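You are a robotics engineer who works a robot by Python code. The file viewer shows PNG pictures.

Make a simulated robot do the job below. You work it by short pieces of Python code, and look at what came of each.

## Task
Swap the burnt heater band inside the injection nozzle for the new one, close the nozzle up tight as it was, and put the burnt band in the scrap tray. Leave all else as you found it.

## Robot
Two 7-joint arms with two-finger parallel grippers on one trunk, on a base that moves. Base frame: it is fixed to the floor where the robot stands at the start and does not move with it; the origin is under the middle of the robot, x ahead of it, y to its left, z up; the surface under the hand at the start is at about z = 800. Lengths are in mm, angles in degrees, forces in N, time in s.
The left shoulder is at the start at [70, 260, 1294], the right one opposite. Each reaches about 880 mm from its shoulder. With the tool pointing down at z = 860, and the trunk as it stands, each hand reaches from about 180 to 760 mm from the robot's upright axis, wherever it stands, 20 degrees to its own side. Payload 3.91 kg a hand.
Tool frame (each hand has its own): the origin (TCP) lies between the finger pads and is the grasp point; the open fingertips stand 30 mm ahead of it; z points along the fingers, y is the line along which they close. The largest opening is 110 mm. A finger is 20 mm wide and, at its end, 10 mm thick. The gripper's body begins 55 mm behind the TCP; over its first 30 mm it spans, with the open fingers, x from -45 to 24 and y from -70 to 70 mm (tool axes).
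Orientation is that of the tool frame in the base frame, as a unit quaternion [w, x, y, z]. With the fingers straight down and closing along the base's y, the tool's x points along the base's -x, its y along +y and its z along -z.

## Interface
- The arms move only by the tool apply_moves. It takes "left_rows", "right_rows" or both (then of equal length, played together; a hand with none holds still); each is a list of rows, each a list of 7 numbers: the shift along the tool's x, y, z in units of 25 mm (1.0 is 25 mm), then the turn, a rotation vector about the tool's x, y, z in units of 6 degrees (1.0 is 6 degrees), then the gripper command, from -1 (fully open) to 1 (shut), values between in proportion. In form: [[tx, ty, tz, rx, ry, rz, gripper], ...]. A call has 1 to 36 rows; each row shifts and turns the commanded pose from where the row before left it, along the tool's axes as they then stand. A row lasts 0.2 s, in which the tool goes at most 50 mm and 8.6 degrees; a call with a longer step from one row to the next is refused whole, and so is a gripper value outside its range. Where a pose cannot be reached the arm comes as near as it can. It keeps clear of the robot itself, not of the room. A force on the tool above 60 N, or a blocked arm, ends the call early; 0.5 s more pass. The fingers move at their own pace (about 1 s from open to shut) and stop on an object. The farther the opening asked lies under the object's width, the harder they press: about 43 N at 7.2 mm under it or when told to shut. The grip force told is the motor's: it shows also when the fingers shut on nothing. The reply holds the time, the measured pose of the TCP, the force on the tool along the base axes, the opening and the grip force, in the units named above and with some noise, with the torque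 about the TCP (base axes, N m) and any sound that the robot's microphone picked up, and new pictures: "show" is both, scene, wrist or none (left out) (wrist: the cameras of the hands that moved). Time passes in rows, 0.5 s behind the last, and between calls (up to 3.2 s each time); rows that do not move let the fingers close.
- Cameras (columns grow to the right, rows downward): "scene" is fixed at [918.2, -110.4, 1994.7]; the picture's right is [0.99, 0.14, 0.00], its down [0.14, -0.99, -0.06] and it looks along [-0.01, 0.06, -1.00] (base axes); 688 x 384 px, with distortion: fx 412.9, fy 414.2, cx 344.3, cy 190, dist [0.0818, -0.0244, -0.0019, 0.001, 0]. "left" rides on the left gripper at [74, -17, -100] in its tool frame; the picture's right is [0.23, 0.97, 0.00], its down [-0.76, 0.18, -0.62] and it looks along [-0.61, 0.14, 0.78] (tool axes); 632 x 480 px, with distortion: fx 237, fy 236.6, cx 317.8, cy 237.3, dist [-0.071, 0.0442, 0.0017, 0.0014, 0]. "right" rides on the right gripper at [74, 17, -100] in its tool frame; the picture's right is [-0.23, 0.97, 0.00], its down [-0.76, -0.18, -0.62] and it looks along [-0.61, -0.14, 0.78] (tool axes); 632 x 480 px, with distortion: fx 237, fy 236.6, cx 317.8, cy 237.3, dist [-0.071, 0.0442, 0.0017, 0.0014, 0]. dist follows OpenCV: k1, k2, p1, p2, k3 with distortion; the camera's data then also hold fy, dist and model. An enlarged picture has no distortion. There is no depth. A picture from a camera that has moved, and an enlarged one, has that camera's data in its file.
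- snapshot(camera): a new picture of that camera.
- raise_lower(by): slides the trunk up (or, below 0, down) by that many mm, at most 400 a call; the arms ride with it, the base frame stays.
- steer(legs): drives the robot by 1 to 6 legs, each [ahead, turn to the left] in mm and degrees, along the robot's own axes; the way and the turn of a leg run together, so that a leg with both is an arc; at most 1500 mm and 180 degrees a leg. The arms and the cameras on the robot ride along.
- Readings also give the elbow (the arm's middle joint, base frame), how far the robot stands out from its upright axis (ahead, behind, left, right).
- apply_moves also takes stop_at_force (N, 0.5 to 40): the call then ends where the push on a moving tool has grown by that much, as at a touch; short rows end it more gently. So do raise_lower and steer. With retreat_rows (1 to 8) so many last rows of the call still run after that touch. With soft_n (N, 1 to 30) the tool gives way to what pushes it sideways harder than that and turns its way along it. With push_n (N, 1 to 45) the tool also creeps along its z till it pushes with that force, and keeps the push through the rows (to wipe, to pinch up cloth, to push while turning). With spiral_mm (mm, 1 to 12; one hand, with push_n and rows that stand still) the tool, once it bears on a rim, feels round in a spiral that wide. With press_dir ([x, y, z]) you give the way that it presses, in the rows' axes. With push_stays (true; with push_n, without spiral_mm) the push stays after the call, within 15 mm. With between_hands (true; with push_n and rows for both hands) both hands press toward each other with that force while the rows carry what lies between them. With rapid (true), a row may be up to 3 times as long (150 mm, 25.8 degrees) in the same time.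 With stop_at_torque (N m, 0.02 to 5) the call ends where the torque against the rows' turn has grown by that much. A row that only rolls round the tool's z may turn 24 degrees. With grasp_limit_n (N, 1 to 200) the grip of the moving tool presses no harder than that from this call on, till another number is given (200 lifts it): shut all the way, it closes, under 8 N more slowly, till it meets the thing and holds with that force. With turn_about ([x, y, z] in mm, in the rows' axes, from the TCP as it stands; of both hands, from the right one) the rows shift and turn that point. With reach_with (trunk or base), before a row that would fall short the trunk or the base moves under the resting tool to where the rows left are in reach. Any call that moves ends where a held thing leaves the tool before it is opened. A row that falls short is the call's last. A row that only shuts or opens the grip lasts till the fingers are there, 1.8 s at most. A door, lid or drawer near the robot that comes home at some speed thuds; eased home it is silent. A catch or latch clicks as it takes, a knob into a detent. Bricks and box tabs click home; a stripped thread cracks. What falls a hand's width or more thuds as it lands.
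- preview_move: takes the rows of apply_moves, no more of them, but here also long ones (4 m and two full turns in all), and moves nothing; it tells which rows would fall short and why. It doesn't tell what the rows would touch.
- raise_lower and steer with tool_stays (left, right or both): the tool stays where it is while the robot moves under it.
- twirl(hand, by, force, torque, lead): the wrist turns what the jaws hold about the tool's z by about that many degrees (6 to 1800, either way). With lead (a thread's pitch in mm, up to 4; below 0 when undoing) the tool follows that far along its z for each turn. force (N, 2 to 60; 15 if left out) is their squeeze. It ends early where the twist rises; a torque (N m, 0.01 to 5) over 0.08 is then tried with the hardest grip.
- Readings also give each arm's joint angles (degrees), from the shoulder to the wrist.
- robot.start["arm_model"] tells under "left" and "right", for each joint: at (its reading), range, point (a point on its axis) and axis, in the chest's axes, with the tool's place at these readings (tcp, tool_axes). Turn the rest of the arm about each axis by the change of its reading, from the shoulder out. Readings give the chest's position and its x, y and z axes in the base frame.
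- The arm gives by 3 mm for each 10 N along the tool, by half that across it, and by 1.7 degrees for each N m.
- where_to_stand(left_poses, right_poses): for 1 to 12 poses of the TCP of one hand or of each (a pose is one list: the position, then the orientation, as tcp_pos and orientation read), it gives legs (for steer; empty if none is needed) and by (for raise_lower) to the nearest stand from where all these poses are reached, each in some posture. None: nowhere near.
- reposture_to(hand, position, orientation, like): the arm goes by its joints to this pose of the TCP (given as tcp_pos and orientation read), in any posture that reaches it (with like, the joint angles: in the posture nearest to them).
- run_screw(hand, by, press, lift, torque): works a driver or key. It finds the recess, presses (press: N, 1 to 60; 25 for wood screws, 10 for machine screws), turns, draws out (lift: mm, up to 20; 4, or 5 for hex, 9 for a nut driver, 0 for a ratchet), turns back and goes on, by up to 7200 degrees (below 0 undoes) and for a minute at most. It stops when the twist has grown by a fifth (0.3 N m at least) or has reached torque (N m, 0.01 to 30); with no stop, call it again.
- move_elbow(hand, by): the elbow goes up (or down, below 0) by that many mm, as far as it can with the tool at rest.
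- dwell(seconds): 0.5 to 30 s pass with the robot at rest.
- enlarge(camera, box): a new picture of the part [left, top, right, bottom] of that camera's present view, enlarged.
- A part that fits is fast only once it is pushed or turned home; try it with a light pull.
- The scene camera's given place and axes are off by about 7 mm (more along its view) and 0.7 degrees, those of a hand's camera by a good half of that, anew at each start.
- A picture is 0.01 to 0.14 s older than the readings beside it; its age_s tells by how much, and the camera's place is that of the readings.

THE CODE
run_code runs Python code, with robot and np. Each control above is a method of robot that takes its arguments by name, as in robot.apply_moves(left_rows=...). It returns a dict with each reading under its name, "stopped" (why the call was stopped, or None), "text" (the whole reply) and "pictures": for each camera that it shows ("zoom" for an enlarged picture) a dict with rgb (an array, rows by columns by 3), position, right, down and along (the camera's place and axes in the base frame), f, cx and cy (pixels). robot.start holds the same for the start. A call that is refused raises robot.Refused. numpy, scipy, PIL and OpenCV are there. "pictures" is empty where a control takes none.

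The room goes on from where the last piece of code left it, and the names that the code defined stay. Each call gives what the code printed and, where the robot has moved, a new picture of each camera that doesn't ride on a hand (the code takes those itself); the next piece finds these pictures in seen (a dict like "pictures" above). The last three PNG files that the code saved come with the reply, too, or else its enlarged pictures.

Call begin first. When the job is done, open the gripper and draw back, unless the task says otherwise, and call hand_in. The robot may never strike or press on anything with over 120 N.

Request:
begin()

```text
The code runs in /workdir/runs/start0.
clock: 0.0
left_tcp_pos: [619.4, 73.9, 1087.1]
left_orientation: [0.0, 0.0, 1.0, 0.0]
left_force: [-0.3, -0.4, 0.3]
left_moment: [0.01, -0.01, 0.01]
left_gripper_width: 110.2
left_gripper_force: 0.1
left_joint angles: [102.1, 0.7, -105.1, 58.5, -83.6, 18.1, 147.2]
left_elbow: [443.0, 235.9, 1366.7]
right_tcp_pos: [399.3, -294.4, 1001.0]
right_orientation: [-0.001, -0.001, 1.0, 0.001]
right_force: [0.6, 0.4, -0.8]
right_moment: [0.0, -0.01, -0.03]
right_gripper_width: 110.0
right_gripper_force: 0.0
right_joint angles: [91.7, 48.0, -98.6, 130.8, -83.6, -3.8, 172.5]
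right_elbow: [345.5, -522.2, 1298.8]
trunk travel left (down, up): [-804.0, 136.0]
robot x, y, heading: [-0.2, -1.4, -0.2]
stands out: [672.0, 284.0, 323.0, 591.0]
chest position: [0.3, 0.4, 1292.2]
chest axes: [[1.0, 0.0, -0.0002], [0.0, 1.0, 0.0001], [0.0002, -0.0001, 1.0]]
at 0 s; pictures: scene
```

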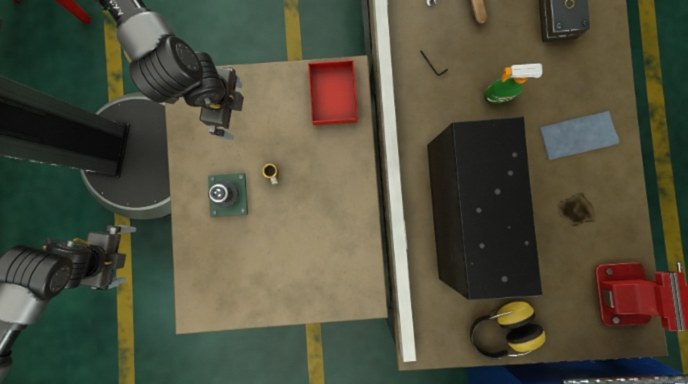

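```python
from PIL import Image
import json
def sv(p,name):
    Image.fromarray(p['rgb']).save(name)
print(robot.start.keys())
print(robot.start['arm_model'])
r=robot.enlarge(camera='scene',box=[190,145,305,230]); sv(r['pictures']['zoom'],'a.png')
print({k:v for k,v in r['pictures']['zoom'].items() if k!='rgb'})
r=robot.snapshot(camera='left'); sv(r['pictures']['left'],'b.png')
print({k:v for k,v in r['pictures']['left'].items() if k!='rgb'})
r=robot.snapshot(camera='right'); sv(r['pictures']['right'],'c.png')
print(r['text'])
```

```text
dict_keys(['stopped', 'text', 'clock', 'left_tcp_pos', 'left_orientation', 'left_force', 'left_moment', 'left_gripper_width', 'left_gripper_force', 'left_joint angles', 'left_elbow', 'right_tcp_pos', 'right_orientation', 'right_force', 'right_moment', 'right_gripper_width', 'right_gripper_force', 'right_joint angles', 'right_elbow', 'trunk travel left (down, up)', 'robot x, y, heading', 'stands out', 'chest position', 'chest axes', 'pictures', 'arm_model'])
{'left': {'at': [102.12, 0.7, -105.08, 58.49, -83.65, 18.09, 147.19], 'range': [[-66.0, 170.0], [-23.0, 147.0], [-147.0, 147.0], [2.0, 144.0], [-84.0, 84.0], [-115.0, 115.0], [-172.0, 172.0]], 'point': [[69.7, 188.0, 0.1], [69.7, 260.3, 0.0], [180.7, 261.7, 23.9], [441.7, 235.0, 71.7], [598.2, 61.5, 57.0], [618.4, 74.5, -16.7], [618.5, 74.5, -71.7]], 'axis': [[0.0, -1.0, 0.0001], [-0.2101, 0.0001, 0.9777], [-0.9776, -0.0122, -0.2101], [0.1997, 0.2601, -0.9447], [-0.7988, -0.5151, -0.3107], [-0.5418, 0.8405, -0.0003], [-0.0003, 0.0002, 1.0]], 'slides': [False, False, False, False, False, False, False], 'tcp': [618.5, 74.5, -206.7], 'tool_axes': [[-1.0, 0.0001, -0.0003], [0.0001, 1.0, -0.0002], [0.0003, -0.0002, -1.0]]}, 'right': {'at': [91.69, 47.98, -98.58, 130.84, -83.65, -3.84, 172.46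], 'range': [[-66.0, 170.0], [-23.0, 147.0], [-147.0, 147.0], [2.0, 144.0], [-84.0, 84.0], [-115.0, 115.0], [-172.0, 172.0]], 'point': [[69.7, -187.6, 0.1], [69.7, -260.0, 0.1], [145.7, -344.3, 2.4], [345.8, -520.6, 3.7], [404.7, -295.6, -23.8], [399.4, -294.9, -101.1], [399.4, -294.8, -156.1]], 'axis': [[0.0, -1.0, 0.0001], [0.0296, -0.0001, -0.9996], [0.669, -0.743, 0.02], [0.0814, 0.1, 0.9917], [0.9893, -0.1292, -0.0682], [0.1296, 0.9916, 0.001], [-0.0011, 0.0011, -1.0]], 'slides': [False, False, False, False, False, False, False], 'tcp': [399.2, -294.7, -291.1], 'tool_axes': [[-1.0, -0.0016, 0.0011], [-0.0016, 1.0, 0.0011], [-0.0011, 0.0011, -1.0]]}}
{'position': array([ 918.2, -110.4, 1994.7]), 'right': array([0.9896, 0.1442, 0.    ]), 'down': array([ 0.1439, -0.9876, -0.0631]), 'along': array([-0.0091,  0.0625, -0.998 ]), 'f': 1865.1, 'cx': 777.6, 'cy': 202.0, 'age_s': 0.093}
{'position': array([ 544.2,   57.2, 1186.5]), 'right': array([-2.274e-01,  9.739e-01, -2.000e-04]), 'down': array([0.7612, 0.1779, 0.6237]), 'along': array([ 0.6073,  0.1416, -0.7817]), 'f': 237.0, 'cx': 317.8, 'cy': 237.3, 'fy': 236.6, 'dist': array([-0.071 ,  0.0442,  0.0017,  0.0014,  0.    ]), 'model': 'radial', 'age_s': 0.078}
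taken
at 0 s; pictures: a.png, b.png, c.png
```

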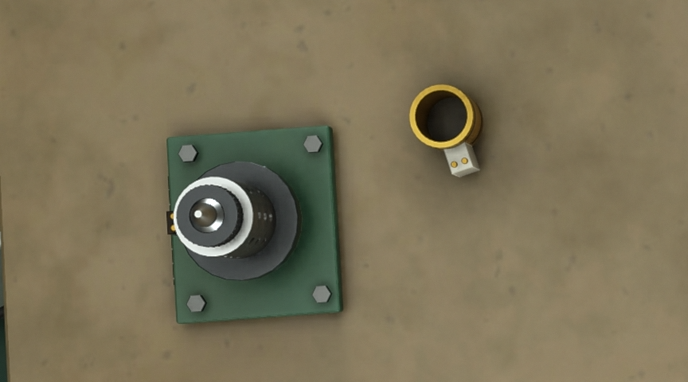

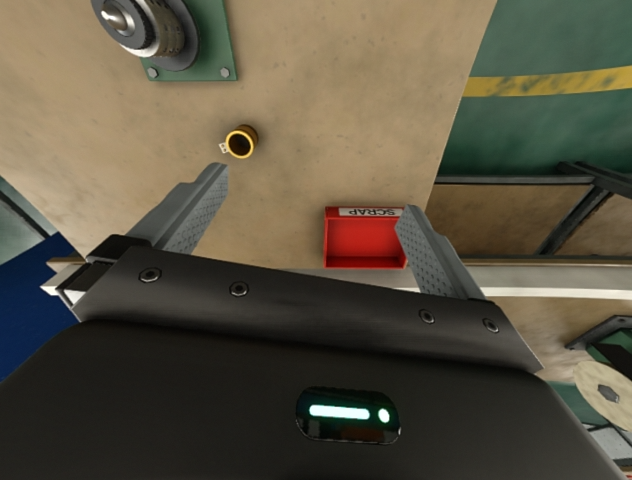

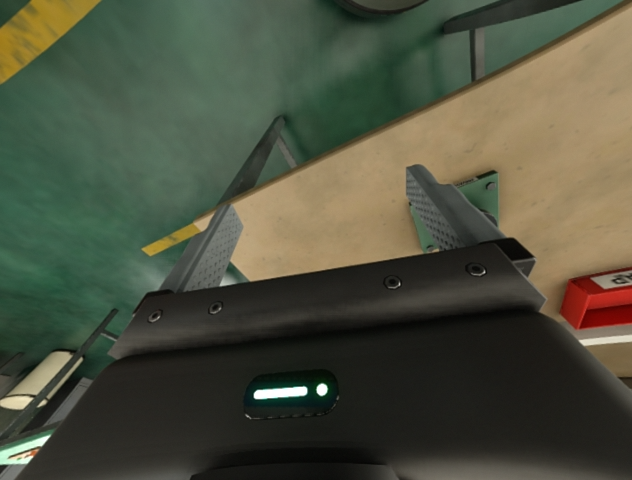

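```python
import cv2
from scipy.spatial.transform import Rotation as Rot
def q2R(q): return Rot.from_quat([q[1],q[2],q[3],q[0]]).as_matrix()
def R2q(R):
    q=Rot.from_matrix(R).as_quat(); return [q[3],q[0],q[1],q[2]]
def ray(p,u,v):
    f=p['f']; fy=p.get('fy',f)
    if 'dist' in p and p['dist'] is not None:
        K=np.array([[f,0,p['cx']],[0,fy,p['cy']],[0,0,1.]])
        x,y=cv2.undistortPointsIter(np.array([[[u,v]]],float),K,np.array(p['dist'],float),None,None,(3,100,1e-9))[0,0]
    else:
        x=(u-p['cx'])/f; y=(v-p['cy'])/fy
    d=np.array(p['right'])*x+np.array(p['down'])*y+np.array(p['along'])
    return np.array(p['position'],float), d/np.linalg.norm(d)
def onz(p,u,v,z):
    o,d=ray(p,u,v); return o+d*(z-o[2])/d[2]
def proj(p,X):
    X=np.atleast_2d(X)-np.array(p['position'])
    c=np.stack([X@np.array(p['right']),X@np.array(p['down']),X@np.array(p['along'])],1)
    K=np.array([[p['f'],0,p['cx']],[0,p.get('fy',p['f']),p['cy']],[0,0,1.]])
    d=np.array(p.get('dist',np.zeros(5)),float)
    return cv2.projectPoints(c,np.zeros(3),np.zeros(3),K,d)[0][:,0]
def tri(*obs):
    A=np.zeros((3,3));b=np.zeros(3);rs=[]
    for p,u,v in obs:
        o,d=ray(p,u,v);M=np.eye(3)-np.outer(d,d);A+=M;b+=M@o;rs.append((o,M))
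    X=np.linalg.solve(A,b)
    return X,[round(float(np.linalg.norm(M@(X-o))),1) for o,M in rs]
np.set_printoptions(precision=2,suppress=True)
def zoom(cam,box,name):
    p=robot.enlarge(camera=cam,box=box)['pictures']['zoom']; sv(p,name); return p
def snap(cam,name):
    p=robot.snapshot(camera=cam)['pictures'][cam]; sv(p,name); return p
zs=zoom('scene',[190,145,305,230],'s0.png')
zl=zoom('left',[80,0,300,170],'a.png')
zs2=zoom('scene',[195,165,255,225],'b.png')
print(tri((zs,198,214),(zl,72,52)))
print(tri((zs,441,116),(zl,454,410)))
```

```text
(array([ 571.91, -104.41,  937.47]), [12.9, 12.9])
(array([684.38, -23.66, 826.44]), [11.1, 11.1])
at 0 s; pictures: s0.png, a.png, b.png
```

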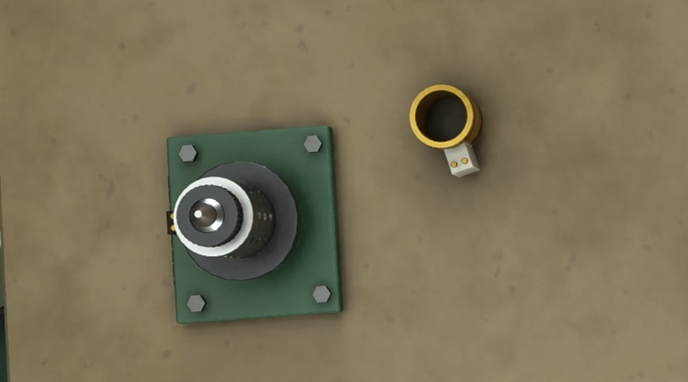

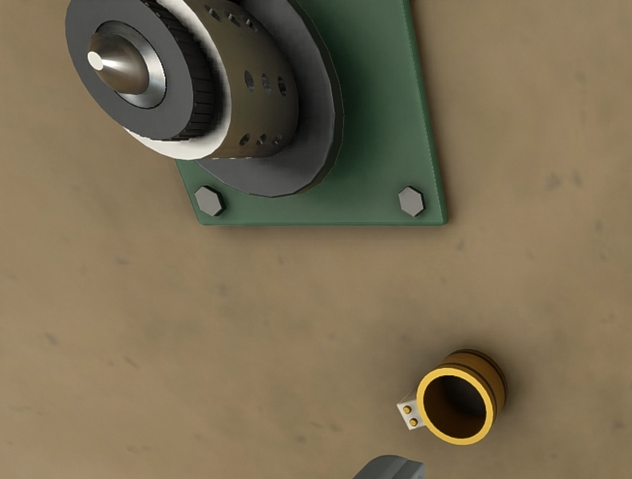

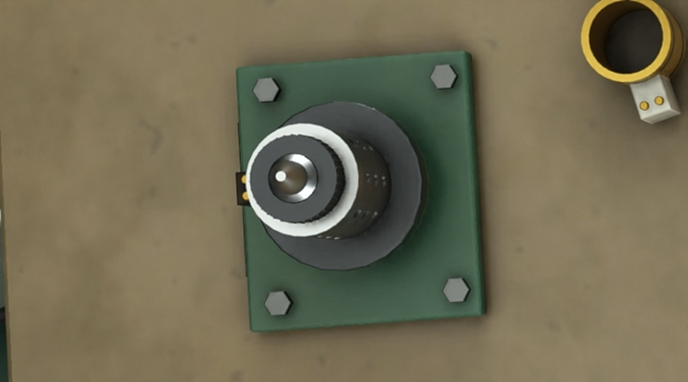

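```python
S={'last':robot.start}
G={'left':-1.0,'right':-1.0}
def upd(r):
    if 'left_tcp_pos' in r: S['last']=r
    return r
def pose(h):
    r=S['last']; return np.array(r[h+'_tcp_pos'],float), q2R(r[h+'_orientation'])
RD=np.array([[-1,0,0],[0,1,0],[0,0,-1.]])
def Rz(a): return Rot.from_euler('z',a,degrees=True).as_matrix()
def Ry(a): return Rot.from_euler('y',a,degrees=True).as_matrix()
def Rx(a): return Rot.from_euler('x',a,degrees=True).as_matrix()
def ori(yaw=0,tilt=0): return Rz(yaw)@Ry(-tilt)@RD
def mkrows(p0,R0,p1,R1,g,step=25,astep=6,nmin=1):
    rv=Rot.from_matrix(R0.T@R1).as_rotvec()
    n=int(max(nmin,np.ceil(np.linalg.norm(p1-p0)/step),np.ceil(np.degrees(np.linalg.norm(rv))/astep)))
    rows=[];R=R0.copy()
    for i in range(n):
        d=R.T@((p1-p0)/n)
        rows.append([*(d/25),*(np.degrees(rv)/n/6),g])
        R=R@Rot.from_rotvec(rv/n).as_matrix()
    return [[float(x) for x in r] for r in rows]
def st(h,r=None):
    r=r or S['last']
    R=q2R(r[h+'_orientation'])
    yaw=np.degrees(np.arctan2(-R[0,1],R[1,1]))
    print(h,'t',r['clock'],'pos',r[h+'_tcp_pos'],'z',np.round(R[:,2],3).tolist(),'yaw %.1f'%yaw,'F',r[h+'_force'],'M',r[h+'_moment'],'w',r[h+'_gripper_width'],r[h+'_gripper_force'],'J',r[h+'_joint angles'],'STOP:',r['stopped'])
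    for l in r['text'].split('\n'):
        if any(k in l.lower() for k in ['sound','heard','click','thud','short','note','crack']): print('   >>',l)
def mv(h,p=None,R=None,g=None,step=25,astep=6,hold=0,quiet=False,**kw):
    p0,R0=pose(h)
    p=p0 if p is None else np.array(p,float); R=R0 if R is None else R
    if g is not None: G[h]=g
    rows=mkrows(p0,R0,p,R,G[h],step,astep)+[[0,0,0,0,0,0,G[h]]]*hold
    while rows:
        r=upd(robot.apply_moves(**{h+'_rows':rows[:36]},**kw)); rows=rows[36:]
        if r['stopped']: break
    if not quiet: st(h,r)
    return r
def prev(h,p,R):
    p0,R0=pose(h)
    r=robot.preview_move(**{h+'_rows':mkrows(p0,R0,np.array(p,float),R,G[h],45,8)})
    print(r['text'])
prev('right',[470,-125,1000],ori(0,30))
```

```text
right hand would fall short: row 1, 2, 3, 4, 5 (row 1: joint 5, 7 at its end (1 is at the shoulder); short by 34.0 mm and 6.0 degrees; another posture of the arm reaches the last pose; with reach_with the robot looks for a place from which the rows are in reach)
at 0 s; pictures: scene
```

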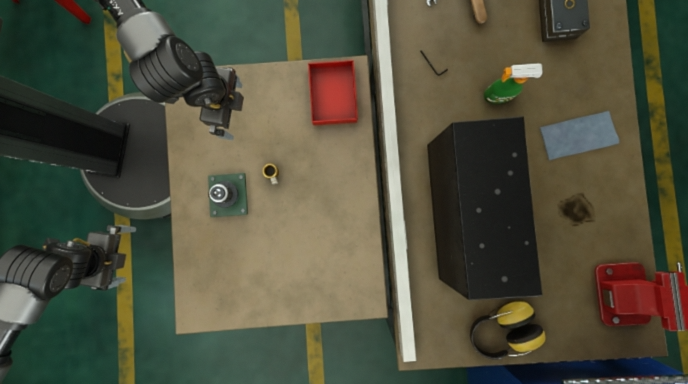

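```python
from scipy.optimize import least_squares
AM=robot.start['arm_model']
def fk(h,q,chest=None,full=False):
    m=AM[h]; R=np.eye(3); t=np.zeros(3); pts=[]
    for i in range(7):
        a=np.array(m['axis'][i]);a=a/np.linalg.norm(a);p=np.array(m['point'][i])
        pts.append(R@p+t)
        Ri=Rot.from_rotvec(a*np.radians(q[i]-m['at'][i])).as_matrix()
        t=t+R@(p-Ri@p); R=R@Ri
    c=np.array(S['last']['chest position']) if chest is None else np.array(chest)
    C=np.array(S['last']['chest axes']).T
    P=C@(R@np.array(m['tcp'])+t)+c; RR=C@R@np.array(m['tool_axes']).T
    if full: return P,RR,[C@x+c for x in pts]
    return P,RR
def ik(h,p,R,q0=None,n=12,chest=None,seed=0):
    rg=np.array(AM[h]['range']);mid=rg.mean(1);hw=(rg[:,1]-rg[:,0])/2
    rs=np.random.RandomState(seed);out=[]
    for k in range(n):
        x0=np.clip(q0,rg[:,0]+.1,rg[:,1]-.1) if (q0 is not None and k==0) else mid+hw*rs.uniform(-.9,.9,7)
        def f(q):
            P,RR=fk(h,q,chest)
            return np.r_[P-p,5*np.degrees(Rot.from_matrix(RR.T@R).as_rotvec()),3*((q-mid)/hw)**3]
        s=least_squares(f,x0,bounds=(rg[:,0],rg[:,1]),max_nfev=60)
        e=np.linalg.norm(s.fun[:6])
        if e<2 and not any(np.abs(s.x-o[1]).max()<8 for o in out):
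            out.append((float(np.min(hw-np.abs(s.x-mid))),s.x,fk(h,s.x,chest,True)[2][3]))
    return sorted(out,key=lambda o:-o[0])
for h,p,R in [('right',[470,-125,1000],ori(0,30)),('right',[580,-115,950],ori(0,0)),('right',[580,-115,950],ori(90,0)),('right',[580,-115,950],ori(45,0)),('left',[580,-115,950],ori(0,0)),('left',[580,-115,950],ori(-90,0))]:
    print(h,p)
    for o in ik(h,np.array(p),R): print('  ',round(o[0]),o[1].round(0),o[2].round(0))
```

```text
right [470, -125, 1000]
   15 [ 107.    6. -128.  129.  -65.  -34. -150.] [ 437. -274. 1388.]
right [580, -115, 950]
right [580, -115, 950]
   20 [  95.    8. -119.   77.  -64.   11.   70.] [ 448. -288. 1311.]
right [580, -115, 950]
   19 [  95.    9. -118.   77.  -65.   10.  114.] [ 448. -290. 1308.]
left [580, -115, 950]
left [580, -115, 950]
at 0 s; pictures: none, as the robot has not moved
```

```python
p=np.array([500,-200,990.]);R=ori(45,30)
for o in ik('right',p,R,q0=S['last']['right_joint angles']): print('  ',round(o[0]),o[1].round(0),o[2].round(0))
prev('right',p,R)
```

```text
22 [ 83.  48. -95. 122. -55. -23. 110.] [ 344. -520. 1254.]
   0 [113. -18. 147. 122.  60. -23. 129.] [ 415. -157. 1412.]
every row is in reach
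at 0 s; pictures: scene
```

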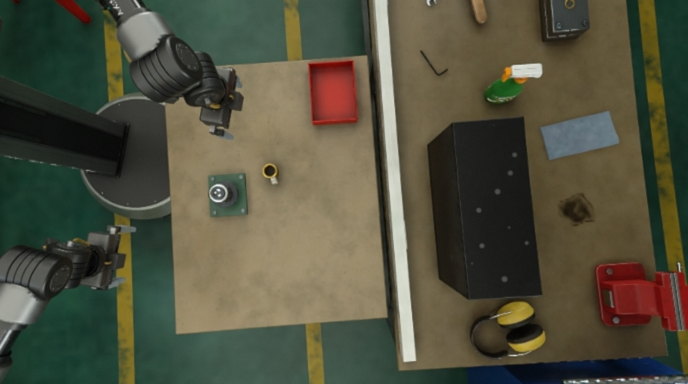

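```python
r=mv('right',p,R); print(r['text'])
P1=snap('right','a.png')
c=proj(P1,[580,-115,880])[0];print(c)
Z1=zoom('right',[int(c[0]-110),max(0,int(c[1]-90)),int(c[0]+110),max(0,int(c[1]-90))+180],'b.png')
```

```text
right t 2.5 pos [500.3, -200.1, 991.4] z [0.352, 0.356, -0.866] yaw 45.2 F [0.8, 0.6, 0.3] M [-0.04, 0.01, 0.02] w 110.0 0.1 J [86.9, 47.4, -101.5, 122.1, -51.3, -22.0, 111.2] STOP: None
clock: 2.5
left_tcp_pos: [619.5, 73.7, 1087.0]
left_orientation: [0.0, 0.0, 1.0, 0.0]
left_force: [0.3, 0.0, 0.7]
left_moment: [0.0, -0.01, -0.01]
left_gripper_width: 110.2
left_gripper_force: 0.1
left_joint angles: [102.3, 0.6, -105.2, 58.3, -83.7, 18.3, 147.1]
left_elbow: [440.8, 234.3, 1363.7]
right_tcp_pos: [500.3, -200.1, 991.4]
right_orientation: [0.239, -0.371, 0.892, 0.1]
right_force: [0.8, 0.6, 0.3]
right_moment: [-0.04, 0.01, 0.02]
right_gripper_width: 110.0
right_gripper_force: 0.1
right_joint angles: [86.9, 47.4, -101.5, 122.1, -51.3, -22.0, 111.2]
right_elbow: [349.1, -518.3, 1267.9]
right joints allow a turn about the tool's z of: [60.0, -280.0]
trunk travel left (down, up): [-804.0, 136.0]
robot x, y, heading: [-0.2, -1.4, -0.2]
stands out: [672.0, 284.0, 323.0, 590.0]
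chest position: [0.3, -0.4, 1292.9]
chest axes: [[1.0, 0.0, 0.0], [0.0, 1.0, 0.0002], [0.0, -0.0002, 1.0]]
[329.85 179.33]
at 2 s; pictures: scene, a.png, b.png
```

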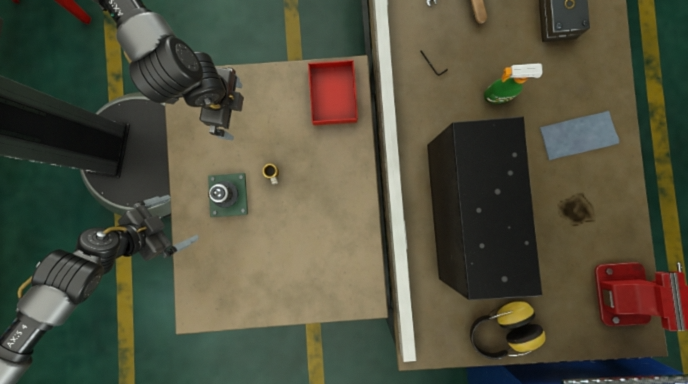

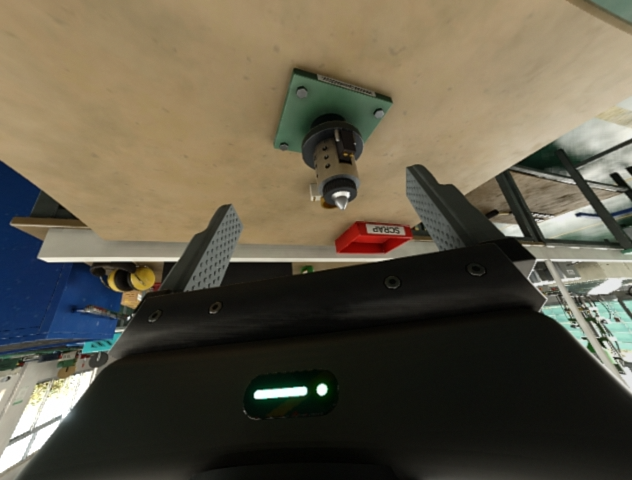

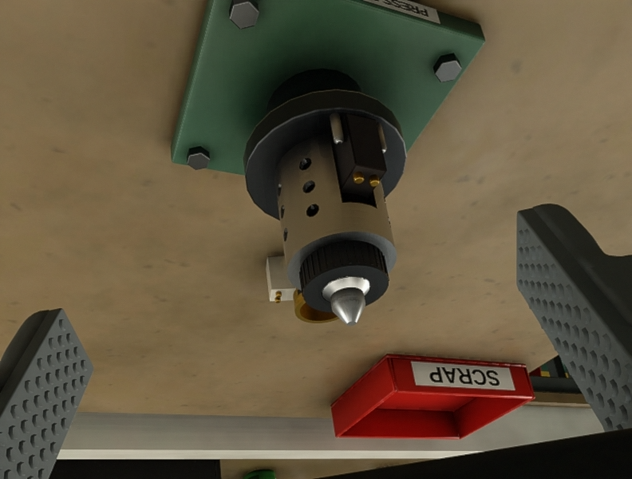

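```python
def zoomat(cam,X,hw,name,rot=False):
    p=robot.snapshot(camera=cam)['pictures'][cam]
    c=proj(p,X)[0]; H,W=p['rgb'].shape[:2]; hh=hw*H/W
    l=int(np.clip(c[0]-hw,0,W-2*hw)); t=int(np.clip(c[1]-hh,0,H-2*hh))
    z=robot.enlarge(camera=cam,box=[l,t,int(l+2*hw),int(t+2*hh)])['pictures']['zoom']
    if rot:
        H,W=z['rgb'].shape[:2]
        z=dict(z); z['rgb']=z['rgb'][::-1,::-1].copy(); z['right']=-np.array(z['right']); z['down']=-np.array(z['down']); z['cx']=W-1-z['cx']; z['cy']=H-1-z['cy']
    if name: sv(z,name)
    return z
print(tri((zs,198,214),(zl,95,60),(Z1,352,321)))
print(tri((zl,95,60),(Z1,352,321)))
p=np.array([500,-150,940.]);R=ori(15,40)
for o in ik('right',p,R,q0=S['last']['right_joint angles']): print('  ',round(o[0]),o[1].round(0),o[2].round(0))
prev('right',p,R)
```

```text
(array([ 571.1 , -107.29,  923.11]), [12.0, 11.7, 3.1])
(array([ 563.8 , -115.77,  926.19]), [1.8, 1.8])
   21 [ 10.   9. -33. 123.  40. -89. -18.] [ 161. -302.  927.]
   19 [  75.   32. -101.  123.  -63.  -59.  153.] [ 394. -435. 1199.]
every row is in reach
at 2 s; pictures: scene
```

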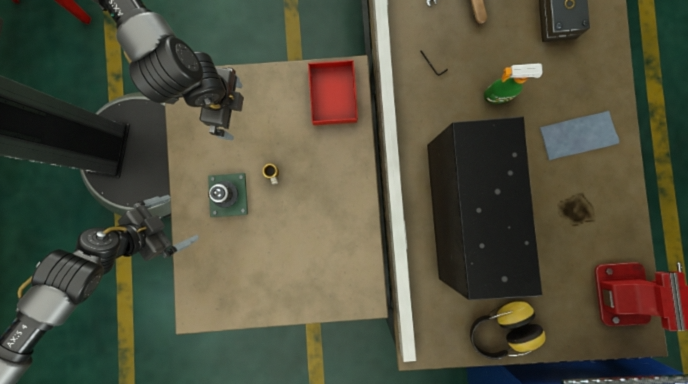

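```python
r=mv('right',[505,-135,935],ori(15,40))
P2=snap('right','a.png')
Z2=zoomat('right',[564,-116,865],110,'b.png',True)
Z2b=zoomat('right',[564,-116,890],60,'c.png',True)
```

```text
right t 4.3 pos [505.4, -136.3, 934.9] z [0.621, 0.167, -0.766] yaw 14.9 F [-0.9, -0.1, -0.1] M [0.01, 0.01, -0.01] w 110.0 0.0 J [78.4, 28.3, -106.2, 120.8, -60.2, -58.0, 155.9] STOP: None
at 4 s; pictures: scene, a.png, b.png, c.png
```

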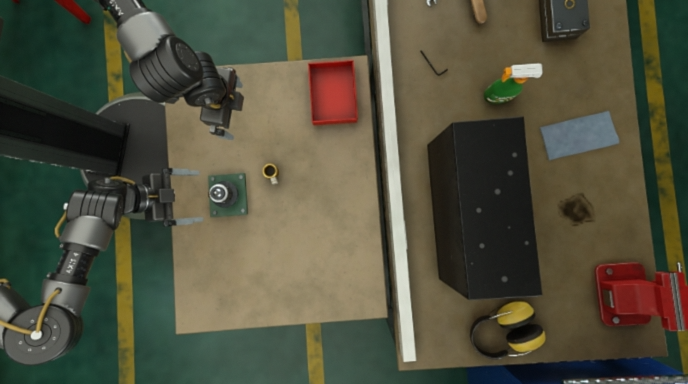

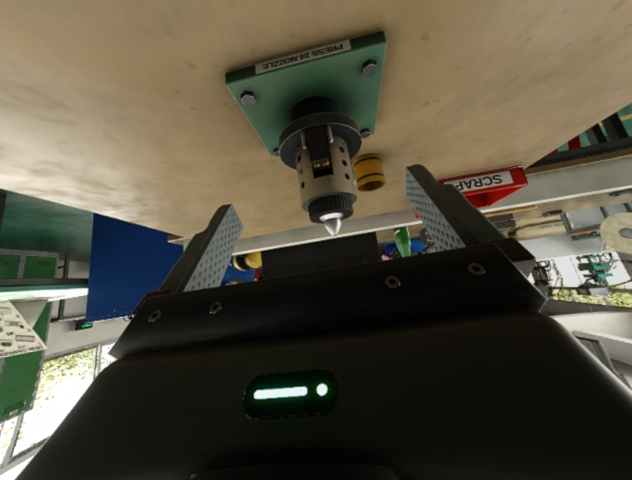

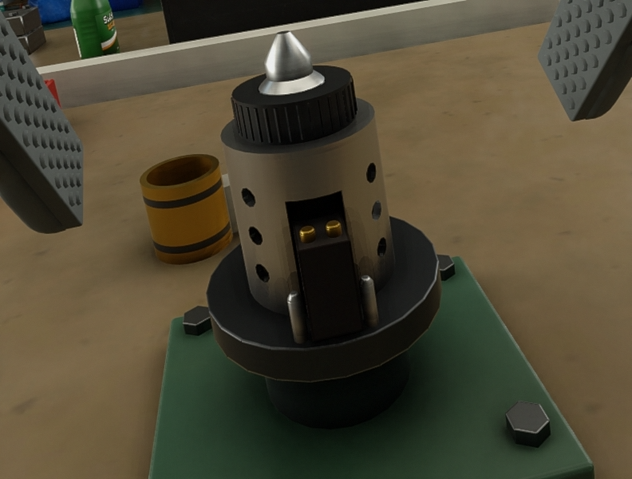

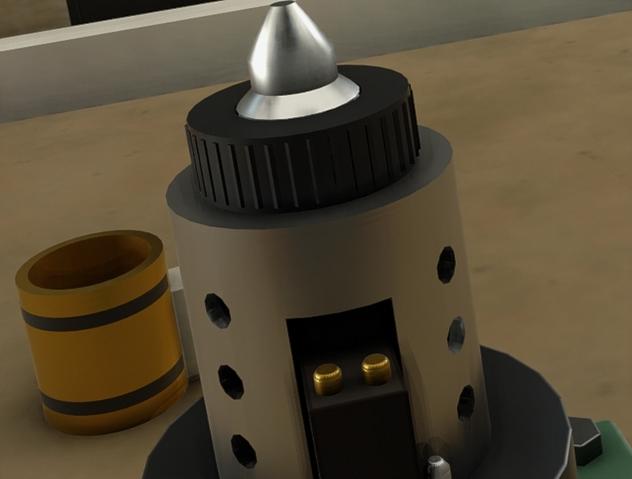

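```python
for p,R in [([520,50,930],ori(-70,35)),([564,60,930],ori(-90,35)),([490,30,930],ori(-60,35))]:
    print(p)
    for o in ik('left',np.array(p,float),R,q0=S['last']['left_joint angles'],n=6): print('  ',round(o[0]),o[1].round(0),o[2].round(0))
    prev('left',p,R)
for yaw in [45,90,180,240]:
  for p in [[564,-116,990],[564,-116,860],[680,-40,830]]:
    o=ik('right',np.array(p,float),ori(yaw,0),q0=[95,9,-118,77,-65,10,160-yaw],n=1)
    print(yaw,p,[(round(x[0]),x[1].round(0)) for x in o])
```

```text
[520, 50, 930]
   35 [ 69.  29. -88. 102. -49. -17.  80.] [ 393.  415. 1171.]
every row is in reach
[564, 60, 930]
   34 [ 76.  25. -93.  83. -50.   8.  56.] [ 414.  389. 1201.]
   0 [ 98. -23. 147.  79.  68.  -2. 124.] [ 425.  130. 1317.]
every row is in reach
[490, 30, 930]
   34 [ 68.  27. -89. 110. -50. -30.  96.] [ 396.  401. 1161.]
every row is in reach
45 [564, -116, 990] [(20, array([ 101.,   10., -118.,   85.,  -64.,   13.,  120.]))]
45 [564, -116, 860] [(19, array([  82.,    9., -113.,   71.,  -65.,    0.,  109.]))]
45 [680, -40, 830] []
90 [564, -116, 990] [(21, array([ 101.,   10., -120.,   85.,  -63.,   13.,   76.]))]
90 [564, -116, 860] [(21, array([  83.,    8., -115.,   71.,  -63.,    1.,   64.]))]
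90 [680, -40, 830] []
180 [564, -116, 990] [(21, array([ 101.,   10., -120.,   85.,  -63.,   13.,  -14.]))]
180 [564, -116, 860] [(21, array([  83.,    8., -115.,   71.,  -63.,    1.,  -26.]))]
180 [680, -40, 830] []
240 [564, -116, 990] [(21, array([ 101.,   10., -120.,   85.,  -63.,   14.,  -74.]))]
240 [564, -116, 860] [(21, array([  83.,    8., -115.,   71.,  -63.,    2.,  -85.]))]
240 [680, -40, 830] []
at 4 s; pictures: scene
```

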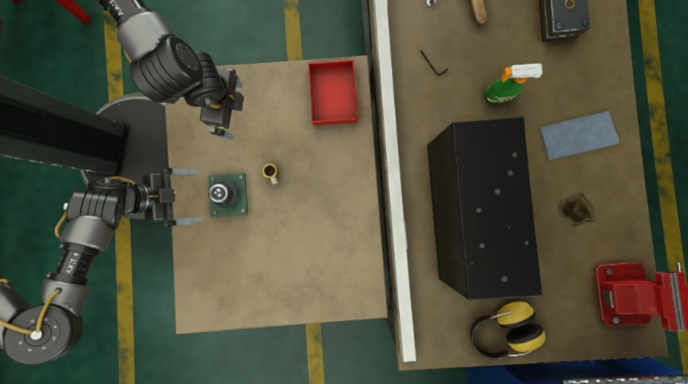

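```python
sc=robot.snapshot(camera='scene')['pictures']['scene']
print('tray',onz(sc,332,93,800),'table corners',onz(sc,176,332,800),onz(sc,386,317,800),onz(sc,367,56,800))
print(tri((zl,458,405),(Z2b,92,260)))
for ch in [[0,0,1292],[80,0,1292],[120,0,1292],[120,0,1240],[120,0,1340]]:
  print(ch)
  for p in [[564,-116,1000],[564,-116,860],[680,-40,825],[680,-40,980],[560,-260,820],[680,-220,820]]:
    o=ik('right',np.array(p,float),ori(120,0),q0=[95,9,-118,77,-65,10,40],n=1,chest=ch)
    print('  ',p,[(round(x[0]),x[1].round(0)) for x in o])
```

```text
tray [830.74 239.74 800.  ] table corners [ 499.88 -495.06  800.  ] [1075.42 -373.36  800.  ] [916.49 361.94 800.  ]
(array([673.11, -31.32, 839.85]), [3.8, 3.8])
[0, 0, 1292]
   [564, -116, 1000] [(21, array([ 103.,   10., -120.,   86.,  -63.,   14.,   46.]))]
   [564, -116, 860] [(21, array([  83.,    9., -115.,   71.,  -63.,    1.,   34.]))]
   [680, -40, 825] []
   [680, -40, 980] []
   [560, -260, 820] [(22, array([  76.,   26., -110.,   73.,  -62.,   -4.,   18.]))]
   [680, -220, 820] []
[80, 0, 1292]
   [564, -116, 1000] [(22, array([ 105.,   13., -119.,  107.,  -62.,    7.,   61.]))]
   [564, -116, 860] [(22, array([  84.,   13., -116.,   93.,  -62.,   -8.,   50.]))]
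   [680, -40, 825] [(13, array([  75.,  -10., -115.,   35.,  -65.,    9.,   21.]))]
   [680, -40, 980] [(19, array([  97.,   -4., -121.,   64.,  -65.,   20.,   40.]))]
   [560, -260, 820] [(22, array([  76.,   33., -111.,   94.,  -62.,  -14.,   30.]))]
   [680, -220, 820] [(21, array([  76.,   16., -110.,   58.,  -63.,    1.,   14.]))]
[120, 0, 1292]
   [564, -116, 1000] [(22, array([ 105.,   14., -118.,  116.,  -62.,    3.,   69.]))]
   [564, -116, 860] [(21, array([  84.,   14., -118.,  102.,  -63.,  -12.,   57.]))]
   [680, -40, 825] [(19, array([  76.,   -3., -111.,   55.,  -65.,   -0.,   31.]))]
   [680, -40, 980] [(20, array([  99.,   -0., -119.,   77.,  -64.,   15.,   49.]))]
   [560, -260, 820] [(22, array([  75.,   36., -112.,  103.,  -62.,  -18.,   35.]))]
   [680, -220, 820] [(22, array([  77.,   21., -111.,   72.,  -62.,   -4.,   22.]))]
[120, 0, 1240]
   [564, -116, 1000] [(23, array([ 113.,   14., -117.,  118.,  -61.,   10.,   71.]))]
   [564, -116, 860] [(22, array([  92.,   13., -119.,  108.,  -62.,   -7.,   63.]))]
   [680, -40, 825] [(19, array([  84.,   -2., -115.,   65.,  -65.,    5.,   40.]))]
   [680, -40, 980] [(21, array([ 106.,   -0., -120.,   81.,  -63.,   21.,   52.]))]
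   [560, -260, 820] [(21, array([  84.,   36., -116.,  110.,  -63.,  -14.,   42.]))]
   [680, -220, 820] [(21, array([  85.,   23., -115.,   80.,  -63.,   -0.,   28.]))]
[120, 0, 1340]
   [564, -116, 1000] [(22, array([  98.,   14., -119.,  112.,  -62.,   -2.,   66.]))]
   [564, -116, 860] [(21, array([  76.,   14., -115.,   95.,  -63.,  -16.,   50.]))]
   [680, -40, 825] [(17, array([  68.,   -6., -104.,   42.,  -66.,   -6.,   19.]))]
   [680, -40, 980] [(20, array([  92.,   -1., -118.,   73.,  -64.,   10.,   46.]))]
   [560, -260, 820] [(24, array([  66.,   35., -107.,   95.,  -60.,  -22.,   27.]))]
   [680, -220, 820] [(23, array([  69.,   19., -105.,   63.,  -61.,   -8.,   14.]))]
at 4 s; pictures: none, as the robot has not moved
```

```python
mv('right',[470,-170,1010],ori(45,15))
mv('left',[470,130,1020],ori(-60,20))
r=upd(robot.steer(legs=[[100,0]],stop_at_force=10)); print(r['text'])
```

```text
right t 6.1 pos [469.9, -169.4, 1010.3] z [0.189, 0.183, -0.965] yaw 44.7 F [0.2, 0.2, -0.2] M [0.04, 0.03, 0.02] w 110.0 0.0 J [95.0, 33.9, -102.8, 122.9, -68.2, -12.3, 132.2] STOP: None
left t 8.7 pos [468.9, 130.9, 1019.6] z [0.171, -0.299, -0.939] yaw -60.1 F [-0.8, 0.6, 0.8] M [0.01, 0.02, -0.04] w 110.2 0.0 J [97.8, 32.1, -106.8, 122.5, -58.0, -10.8, 117.3] STOP: None
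clock: 11.4
left_tcp_pos: [567.7, 131.0, 1019.7]
left_orientation: [0.15, 0.492, 0.853, -0.087]
left_force: [0.3, 1.0, 0.9]
left_moment: [0.02, -0.02, 0.02]
left_gripper_width: 110.2
left_gripper_force: 0.0
left_joint angles: [97.8, 32.0, -106.8, 122.3, -58.0, -10.6, 117.4]
left_elbow: [504.1, 436.2, 1329.9]
right_tcp_pos: [568.3, -168.8, 1009.8]
right_orientation: [0.123, -0.376, 0.917, 0.049]
right_force: [0.2, -0.8, 0.4]
right_moment: [0.02, 0.0, 0.01]
right_gripper_width: 110.0
right_gripper_force: 0.0
right_joint angles: [94.8, 33.8, -102.9, 122.8, -68.1, -12.5, 132.2]
right_elbow: [501.0, -444.6, 1314.7]
trunk travel left (down, up): [-803.0, 137.0]
robot x, y, heading: [95.7, -1.0, -0.1]
stands out: [535.0, 284.0, 508.0, 516.0]
chest position: [98.5, -1.4, 1293.1]
chest axes: [[1.0, 0.0, 0.0001], [0.0, 1.0, 0.0], [-0.0001, 0.0, 1.0]]
at 11 s; pictures: scene
```

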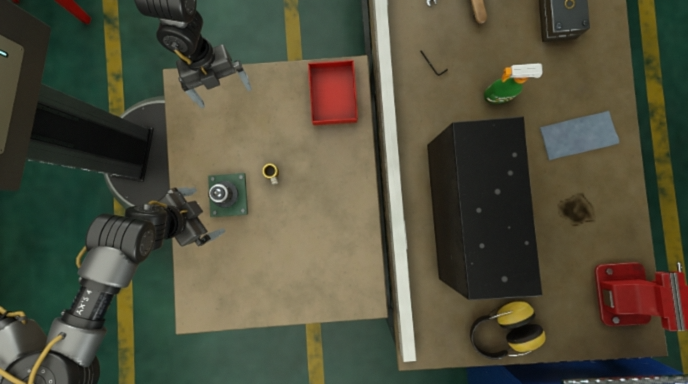

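```python
CAL=[]
def still(h,n=2):
    return upd(robot.apply_moves(**{h+'_rows':[[0,0,0,0,0,0,G[h]]]*n}))
for i,yaw in enumerate([45,135,225]):
    mv('right',[564,-116,985],ori(yaw,0),astep=8)
    r=still('right'); st('right')
    z=zoomat('right',[564,-116,860],110,'c%d.png'%i)
    CAL.append((z,pose('right')))
```

```text
right t 12.4 pos [564.1, -115.3, 984.7] z [-0.004, -0.002, -1.0] yaw 45.0 F [0.4, -0.6, 0.6] M [-0.03, -0.03, 0.03] w 110.0 0.1 J [98.0, 15.8, -110.3, 109.1, -70.5, 1.6, 137.2] STOP: None
right t 12.9 pos [563.8, -115.4, 984.6] z [-0.003, 0.001, -1.0] yaw 44.9 F [-0.7, 0.2, 0.6] M [0.03, 0.0, 0.03] w 110.0 0.1 J [97.9, 15.9, -110.3, 109.3, -70.4, 1.5, 137.2] STOP: None
right t 15.7 pos [563.6, -115.5, 984.4] z [-0.004, -0.005, -1.0] yaw 135.6 F [0.0, 1.3, 0.3] M [-0.01, -0.03, 0.03] w 110.0 0.0 J [102.2, 13.6, -118.1, 109.6, -62.9, 3.3, 48.2] STOP: None
right t 16.2 pos [563.6, -115.5, 984.6] z [-0.004, -0.005, -1.0] yaw 135.3 F [0.4, 0.0, 0.3] M [0.0, 0.02, -0.01] w 110.0 0.0 J [102.2, 13.7, -118.0, 109.7, -62.9, 3.3, 48.4] STOP: None
right t 19.1 pos [563.8, -115.9, 984.3] z [0.004, 0.002, -1.0] yaw -135.0 F [-0.4, 0.4, 0.2] M [0.0, -0.03, 0.0] w 110.0 0.0 J [107.0, 11.2, -125.9, 110.8, -54.1, 4.7, -39.3] STOP: None
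right t 19.6 pos [563.8, -115.9, 984.4] z [0.004, 0.002, -1.0] yaw -135.1 F [0.8, 1.1, 0.4] M [-0.02, 0.01, 0.01] w 110.0 0.1 J [107.0, 11.2, -125.9, 110.8, -54.1, 4.7, -39.2] STOP: None
at 20 s; pictures: scene, c0.png, c1.png, c2.png
```

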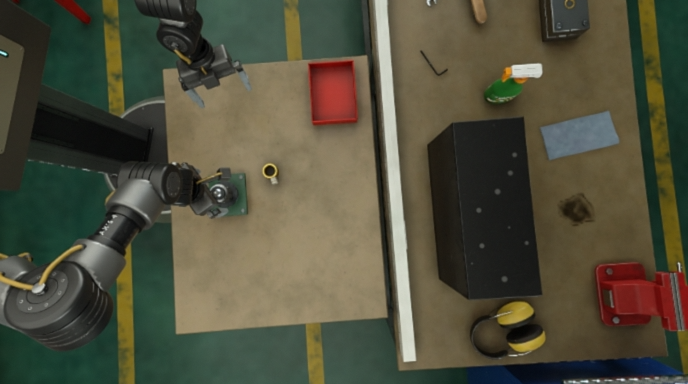

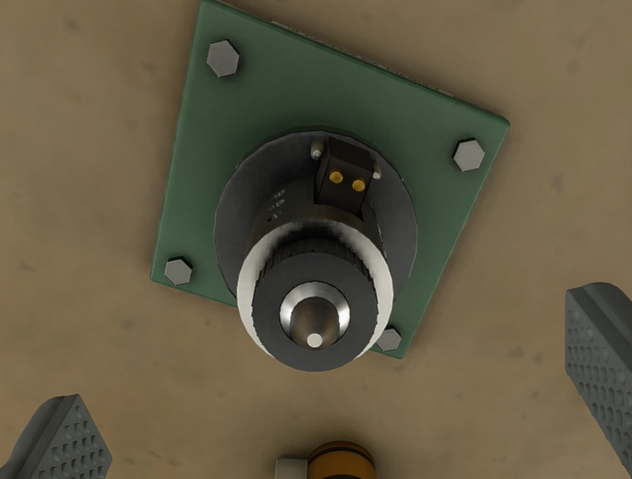

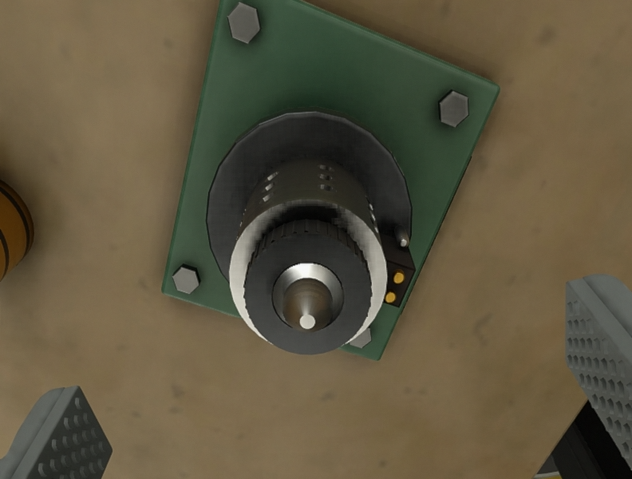

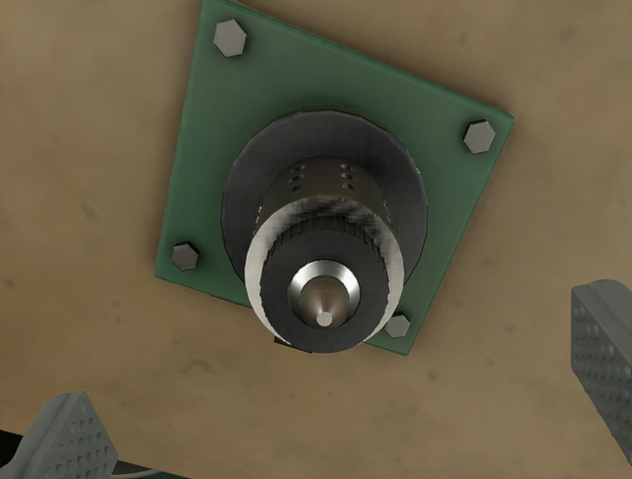

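```python
Z2['rot']=True; Z2b['rot']=True
def corr(p,x):
    s=-1 if p.get('rot') else 1
    Rc=np.stack([s*np.array(p['right']),s*np.array(p['down']),np.array(p['along'])],1)
    q=dict(p); q['position']=np.array(p['position'])+Rc@x[:3]
    Rc=Rc@Rot.from_rotvec(np.radians(x[3:6])).as_matrix()
    q['right']=s*Rc[:,0];q['down']=s*Rc[:,1];q['along']=Rc[:,2]
    return q
OBS=[(CAL[0][0],dict(A=(223,57),B=(468,154),D=(178,270),T=(314,340),s1=(336,177),s2=(359,186))),
(CAL[1][0],dict(D=(243,22),A=(454,107),C=(186,278),T=(307,321),s1=(399,278),s2=(390,297))),
(CAL[2][0],dict(C=(230,37),D=(479,136),B=(185,256),A=(397,325),T=(324,318))),
(Z2,dict(A=(527,417),C=(197,316),T=(284,33),s2=(307,229),s1=(333,224))),
(Z1,dict(A=(244,13),B=(447,69),D=(198,159),T=(352,321),s1=(359,181),s2=(375,184)))]
def bundle(OBS,fixed={}):
    names=sorted({k for p,o in OBS for k in o if k not in fixed})
    X0=[tri(*[(p,*o[k]) for p,o in OBS if k in o])[0] for k in names]
    def f(x):
        res=[x[:3]/4,x[3:6]/0.4]
        for p,o in OBS:
            q=corr(p,x[:6])
            for k,uv in o.items():
                X=fixed[k] if k in fixed else x[6+3*names.index(k):9+3*names.index(k)]
                res.append((proj(q,X)[0]-uv)/1.5)
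        return np.concatenate(res)
    s=least_squares(f,np.r_[np.zeros(6),np.ravel(X0)])
    cov=np.linalg.inv(s.jac.T@s.jac)
    print('cam',s.x[:6],'sd',np.sqrt(np.diag(cov))[:6],'rms px',1.5*np.sqrt(np.mean(s.fun[6:]**2)))
    pts={k:s.x[6+3*i:9+3*i] for i,k in enumerate(names)}
    for k in pts: print(k,pts[k])
    return s.x[:6],pts
XR,PT=bundle(OBS)
print(np.mean([PT[k] for k in 'ABCD'],0))
XR3,PT3=bundle(OBS[:3])
```

```text
cam [ 0.65  0.11  1.17 -0.17 -0.15 -0.06] sd [0.65 1.29 2.63 0.16 0.21 0.2 ] rms px 1.047968331186155
A [ 540.28 -170.28  817.81]
B [518.95 -78.72 817.58]
C [595.33 -61.41 817.96]
D [ 616.43 -152.37  817.47]
T [ 567.67 -115.77  926.79]
s1 [ 539.87 -125.69  881.14]
s2 [ 538.44 -118.87  881.13]
[ 567.75 -115.7   817.7 ]
cam [-0.3  -0.49 -0.86  0.04  0.03  0.02] sd [0.77 3.96 3.99 0.38 0.27 0.32] rms px 0.7724709348115337
A [ 539.31 -172.1   808.06]
B [517.31 -77.3  809.28]
C [596.1  -58.92 806.84]
D [ 618.31 -153.67  808.23]
T [ 567.89 -115.55  922.56]
s1 [ 539.14 -125.76  874.58]
s2 [ 537.66 -118.52  874.06]
at 20 s; pictures: none, as the robot has not moved
```

```python
AX=np.array([567.7,-115.7])
def sil(p,u,v,ax=None):
    ax=AX if ax is None else ax
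    o,d=ray(p,u,v); t=((ax-o[:2])@d[:2])/(d[:2]@d[:2]); X=o+t*d
    return round(float(np.linalg.norm(X[:2]-ax)),1),round(float(X[2]),1)
def oncyl(p,u,v,r,ax=None,far=False):
    ax=AX if ax is None else ax
    o,d=ray(p,u,v); e=o[:2]-ax; a=d[:2]@d[:2]; b=2*e@d[:2]; c=e@e-r*r
    t=(-b+(1 if far else -1)*np.sqrt(b*b-4*a*c))/(2*a); X=o+t*d
    return round(float(np.degrees(np.arctan2(X[1]-ax[1],X[0]-ax[0]))%360),1),round(float(X[2]),1)
q=corr(Z2b,XR)
print('nut top',sil(q,187,125),sil(q,408,78),'shroud top',sil(q,166,200),sil(q,453,155))
print('nut front top/bot',oncyl(q,300,144,18),oncyl(q,305,211,18),'shroud front top',oncyl(q,310,229,24),'slot top',oncyl(q,287,319,24),oncyl(q,392,298,24))
q=corr(Z2,XR)
print('flange',sil(q,207,295),sil(q,439,262),oncyl(q,330,348,38),oncyl(q,335,381,38))
def overlay(p,circles,name,pts=[]):
    im=p['rgb'].copy()
    for (c,r,z) in circles:
        a=np.radians(np.arange(0,360,6)); X=np.c_[c[0]+r*np.cos(a),c[1]+r*np.sin(a),np.full(len(a),z)]
        for u,v in proj(p,X): cv2.circle(im,(int(round(u)),int(round(v))),1,(0,255,0),-1)
    for X in pts:
        u,v=proj(p,X)[0]; cv2.drawMarker(im,(int(round(u)),int(round(v))),(255,0,255),cv2.MARKER_CROSS,10,1)
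    Image.fromarray(im).save(name)
mv('right',[567.7,-115.7,985],ori(103,0),astep=8)
mv('left',[520,40,925],ori(-70,40)); still('left')
L1=zoomat('left',[*AX,865],80,'a.png',True); L1['rot']=True
L1b=zoomat('left',[675,-35,820],53,'b.png',True); L1b['rot']=True
snap('left','c.png');
```

```text
nut top (17.3, 911.1) (18.0, 912.6) shroud top (22.6, 900.0) (23.3, 899.2)
nut front top/bot (189.3, 910.4) (186.5, 900.2) shroud front top (188.3, 899.8) slot top (175.4, 886.6) (212.8, 886.4)
flange (35.1, 853.5) (36.7, 850.0) (189.3, 851.9) (189.2, 842.1)
right t 23.2 pos [568.9, -116.5, 984.3] z [0.002, -0.001, -1.0] yaw 102.9 F [0.0, -0.6, 0.3] M [0.0, 0.0, 0.01] w 110.0 0.1 J [99.9, 14.8, -114.7, 108.7, -66.1, 2.1, 79.3] STOP: None
left t 24.9 pos [519.8, 39.3, 925.5] z [0.219, -0.606, -0.765] yaw -70.1 F [0.2, -0.1, -0.4] M [0.04, 0.0, 0.01] w 110.2 0.1 J [73.1, 32.0, -106.0, 121.3, -30.4, -30.5, 86.0] STOP: None
at 26 s; pictures: scene, a.png, b.png, c.png
```

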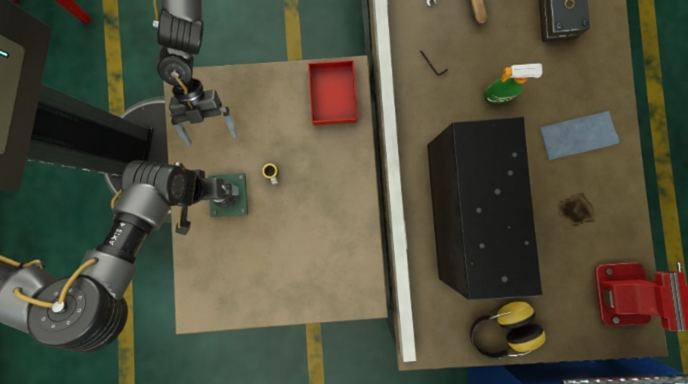

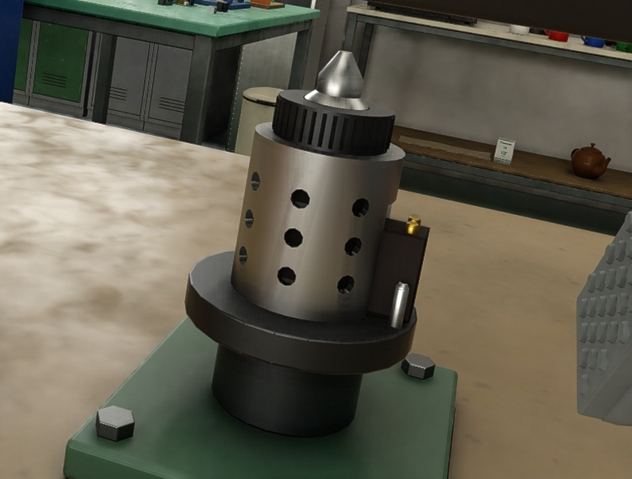

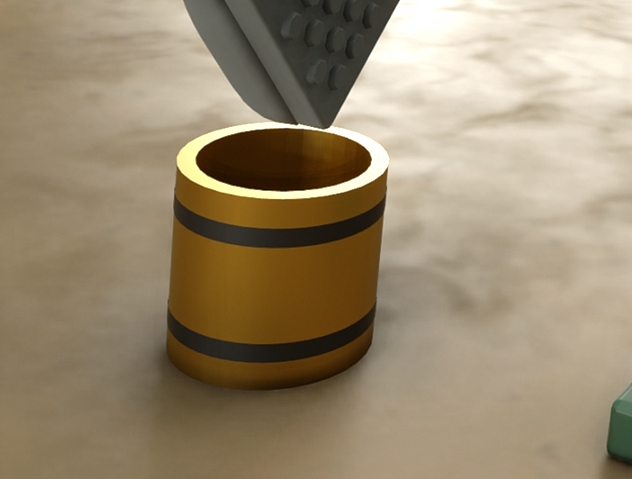

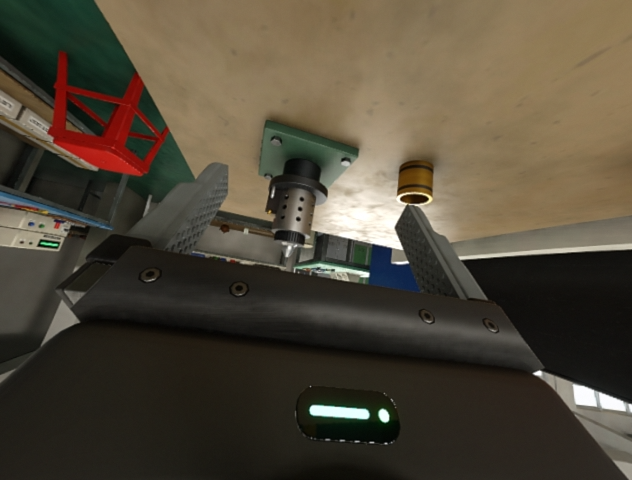

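```python
def gw(w): return float(np.clip(1-2*w/110,-1,1))
def go(h,p,R,g=None,tol=0.35,n=3,**kw):
    p=np.array(p,float)
    r=mv(h,p,R,g,quiet=True,hold=1,**kw)
    for i in range(n):
        if r['stopped']: break
        p0,R0=pose(h)
        if np.linalg.norm(p0-p)<tol and np.degrees(Rot.from_matrix(R0.T@R).magnitude())<0.25: break
        r=mv(h,p,R,quiet=True,hold=1,**kw)
    st(h,r); return r
prev('left',[515,35,925],ori(-70,54))
mv('left',[515,35,925],ori(-70,54)); still('left')
go('right',[*AX,950],ori(103,0),g=gw(56))
L2=zoomat('left',[*AX,880],105,'a.png',True); L2['rot']=True
L2b=zoomat('left',[*AX,915],53,'b.png',True); L2b['rot']=True
z=zoomat('right',[*AX,911],110,'c.png')
```

```text
every row is in reach
left t 26.7 pos [515.3, 34.5, 925.6] z [0.278, -0.76, -0.587] yaw -69.8 F [-0.2, 0.0, -0.1] M [0.01, 0.02, -0.01] w 110.2 0.2 J [61.5, 38.6, -102.6, 121.1, -11.2, -26.8, 65.4] STOP: None
right t 29.5 pos [566.1, -114.8, 949.7] z [0.003, 0.0, -1.0] yaw 103.1 F [-0.7, 0.4, 0.0] M [0.04, 0.04, -0.01] w 56.4 0.0 J [96.2, 13.8, -117.0, 106.3, -63.9, -1.3, 77.7] STOP: None
at 30 s; pictures: scene, a.png, b.png, c.png
```

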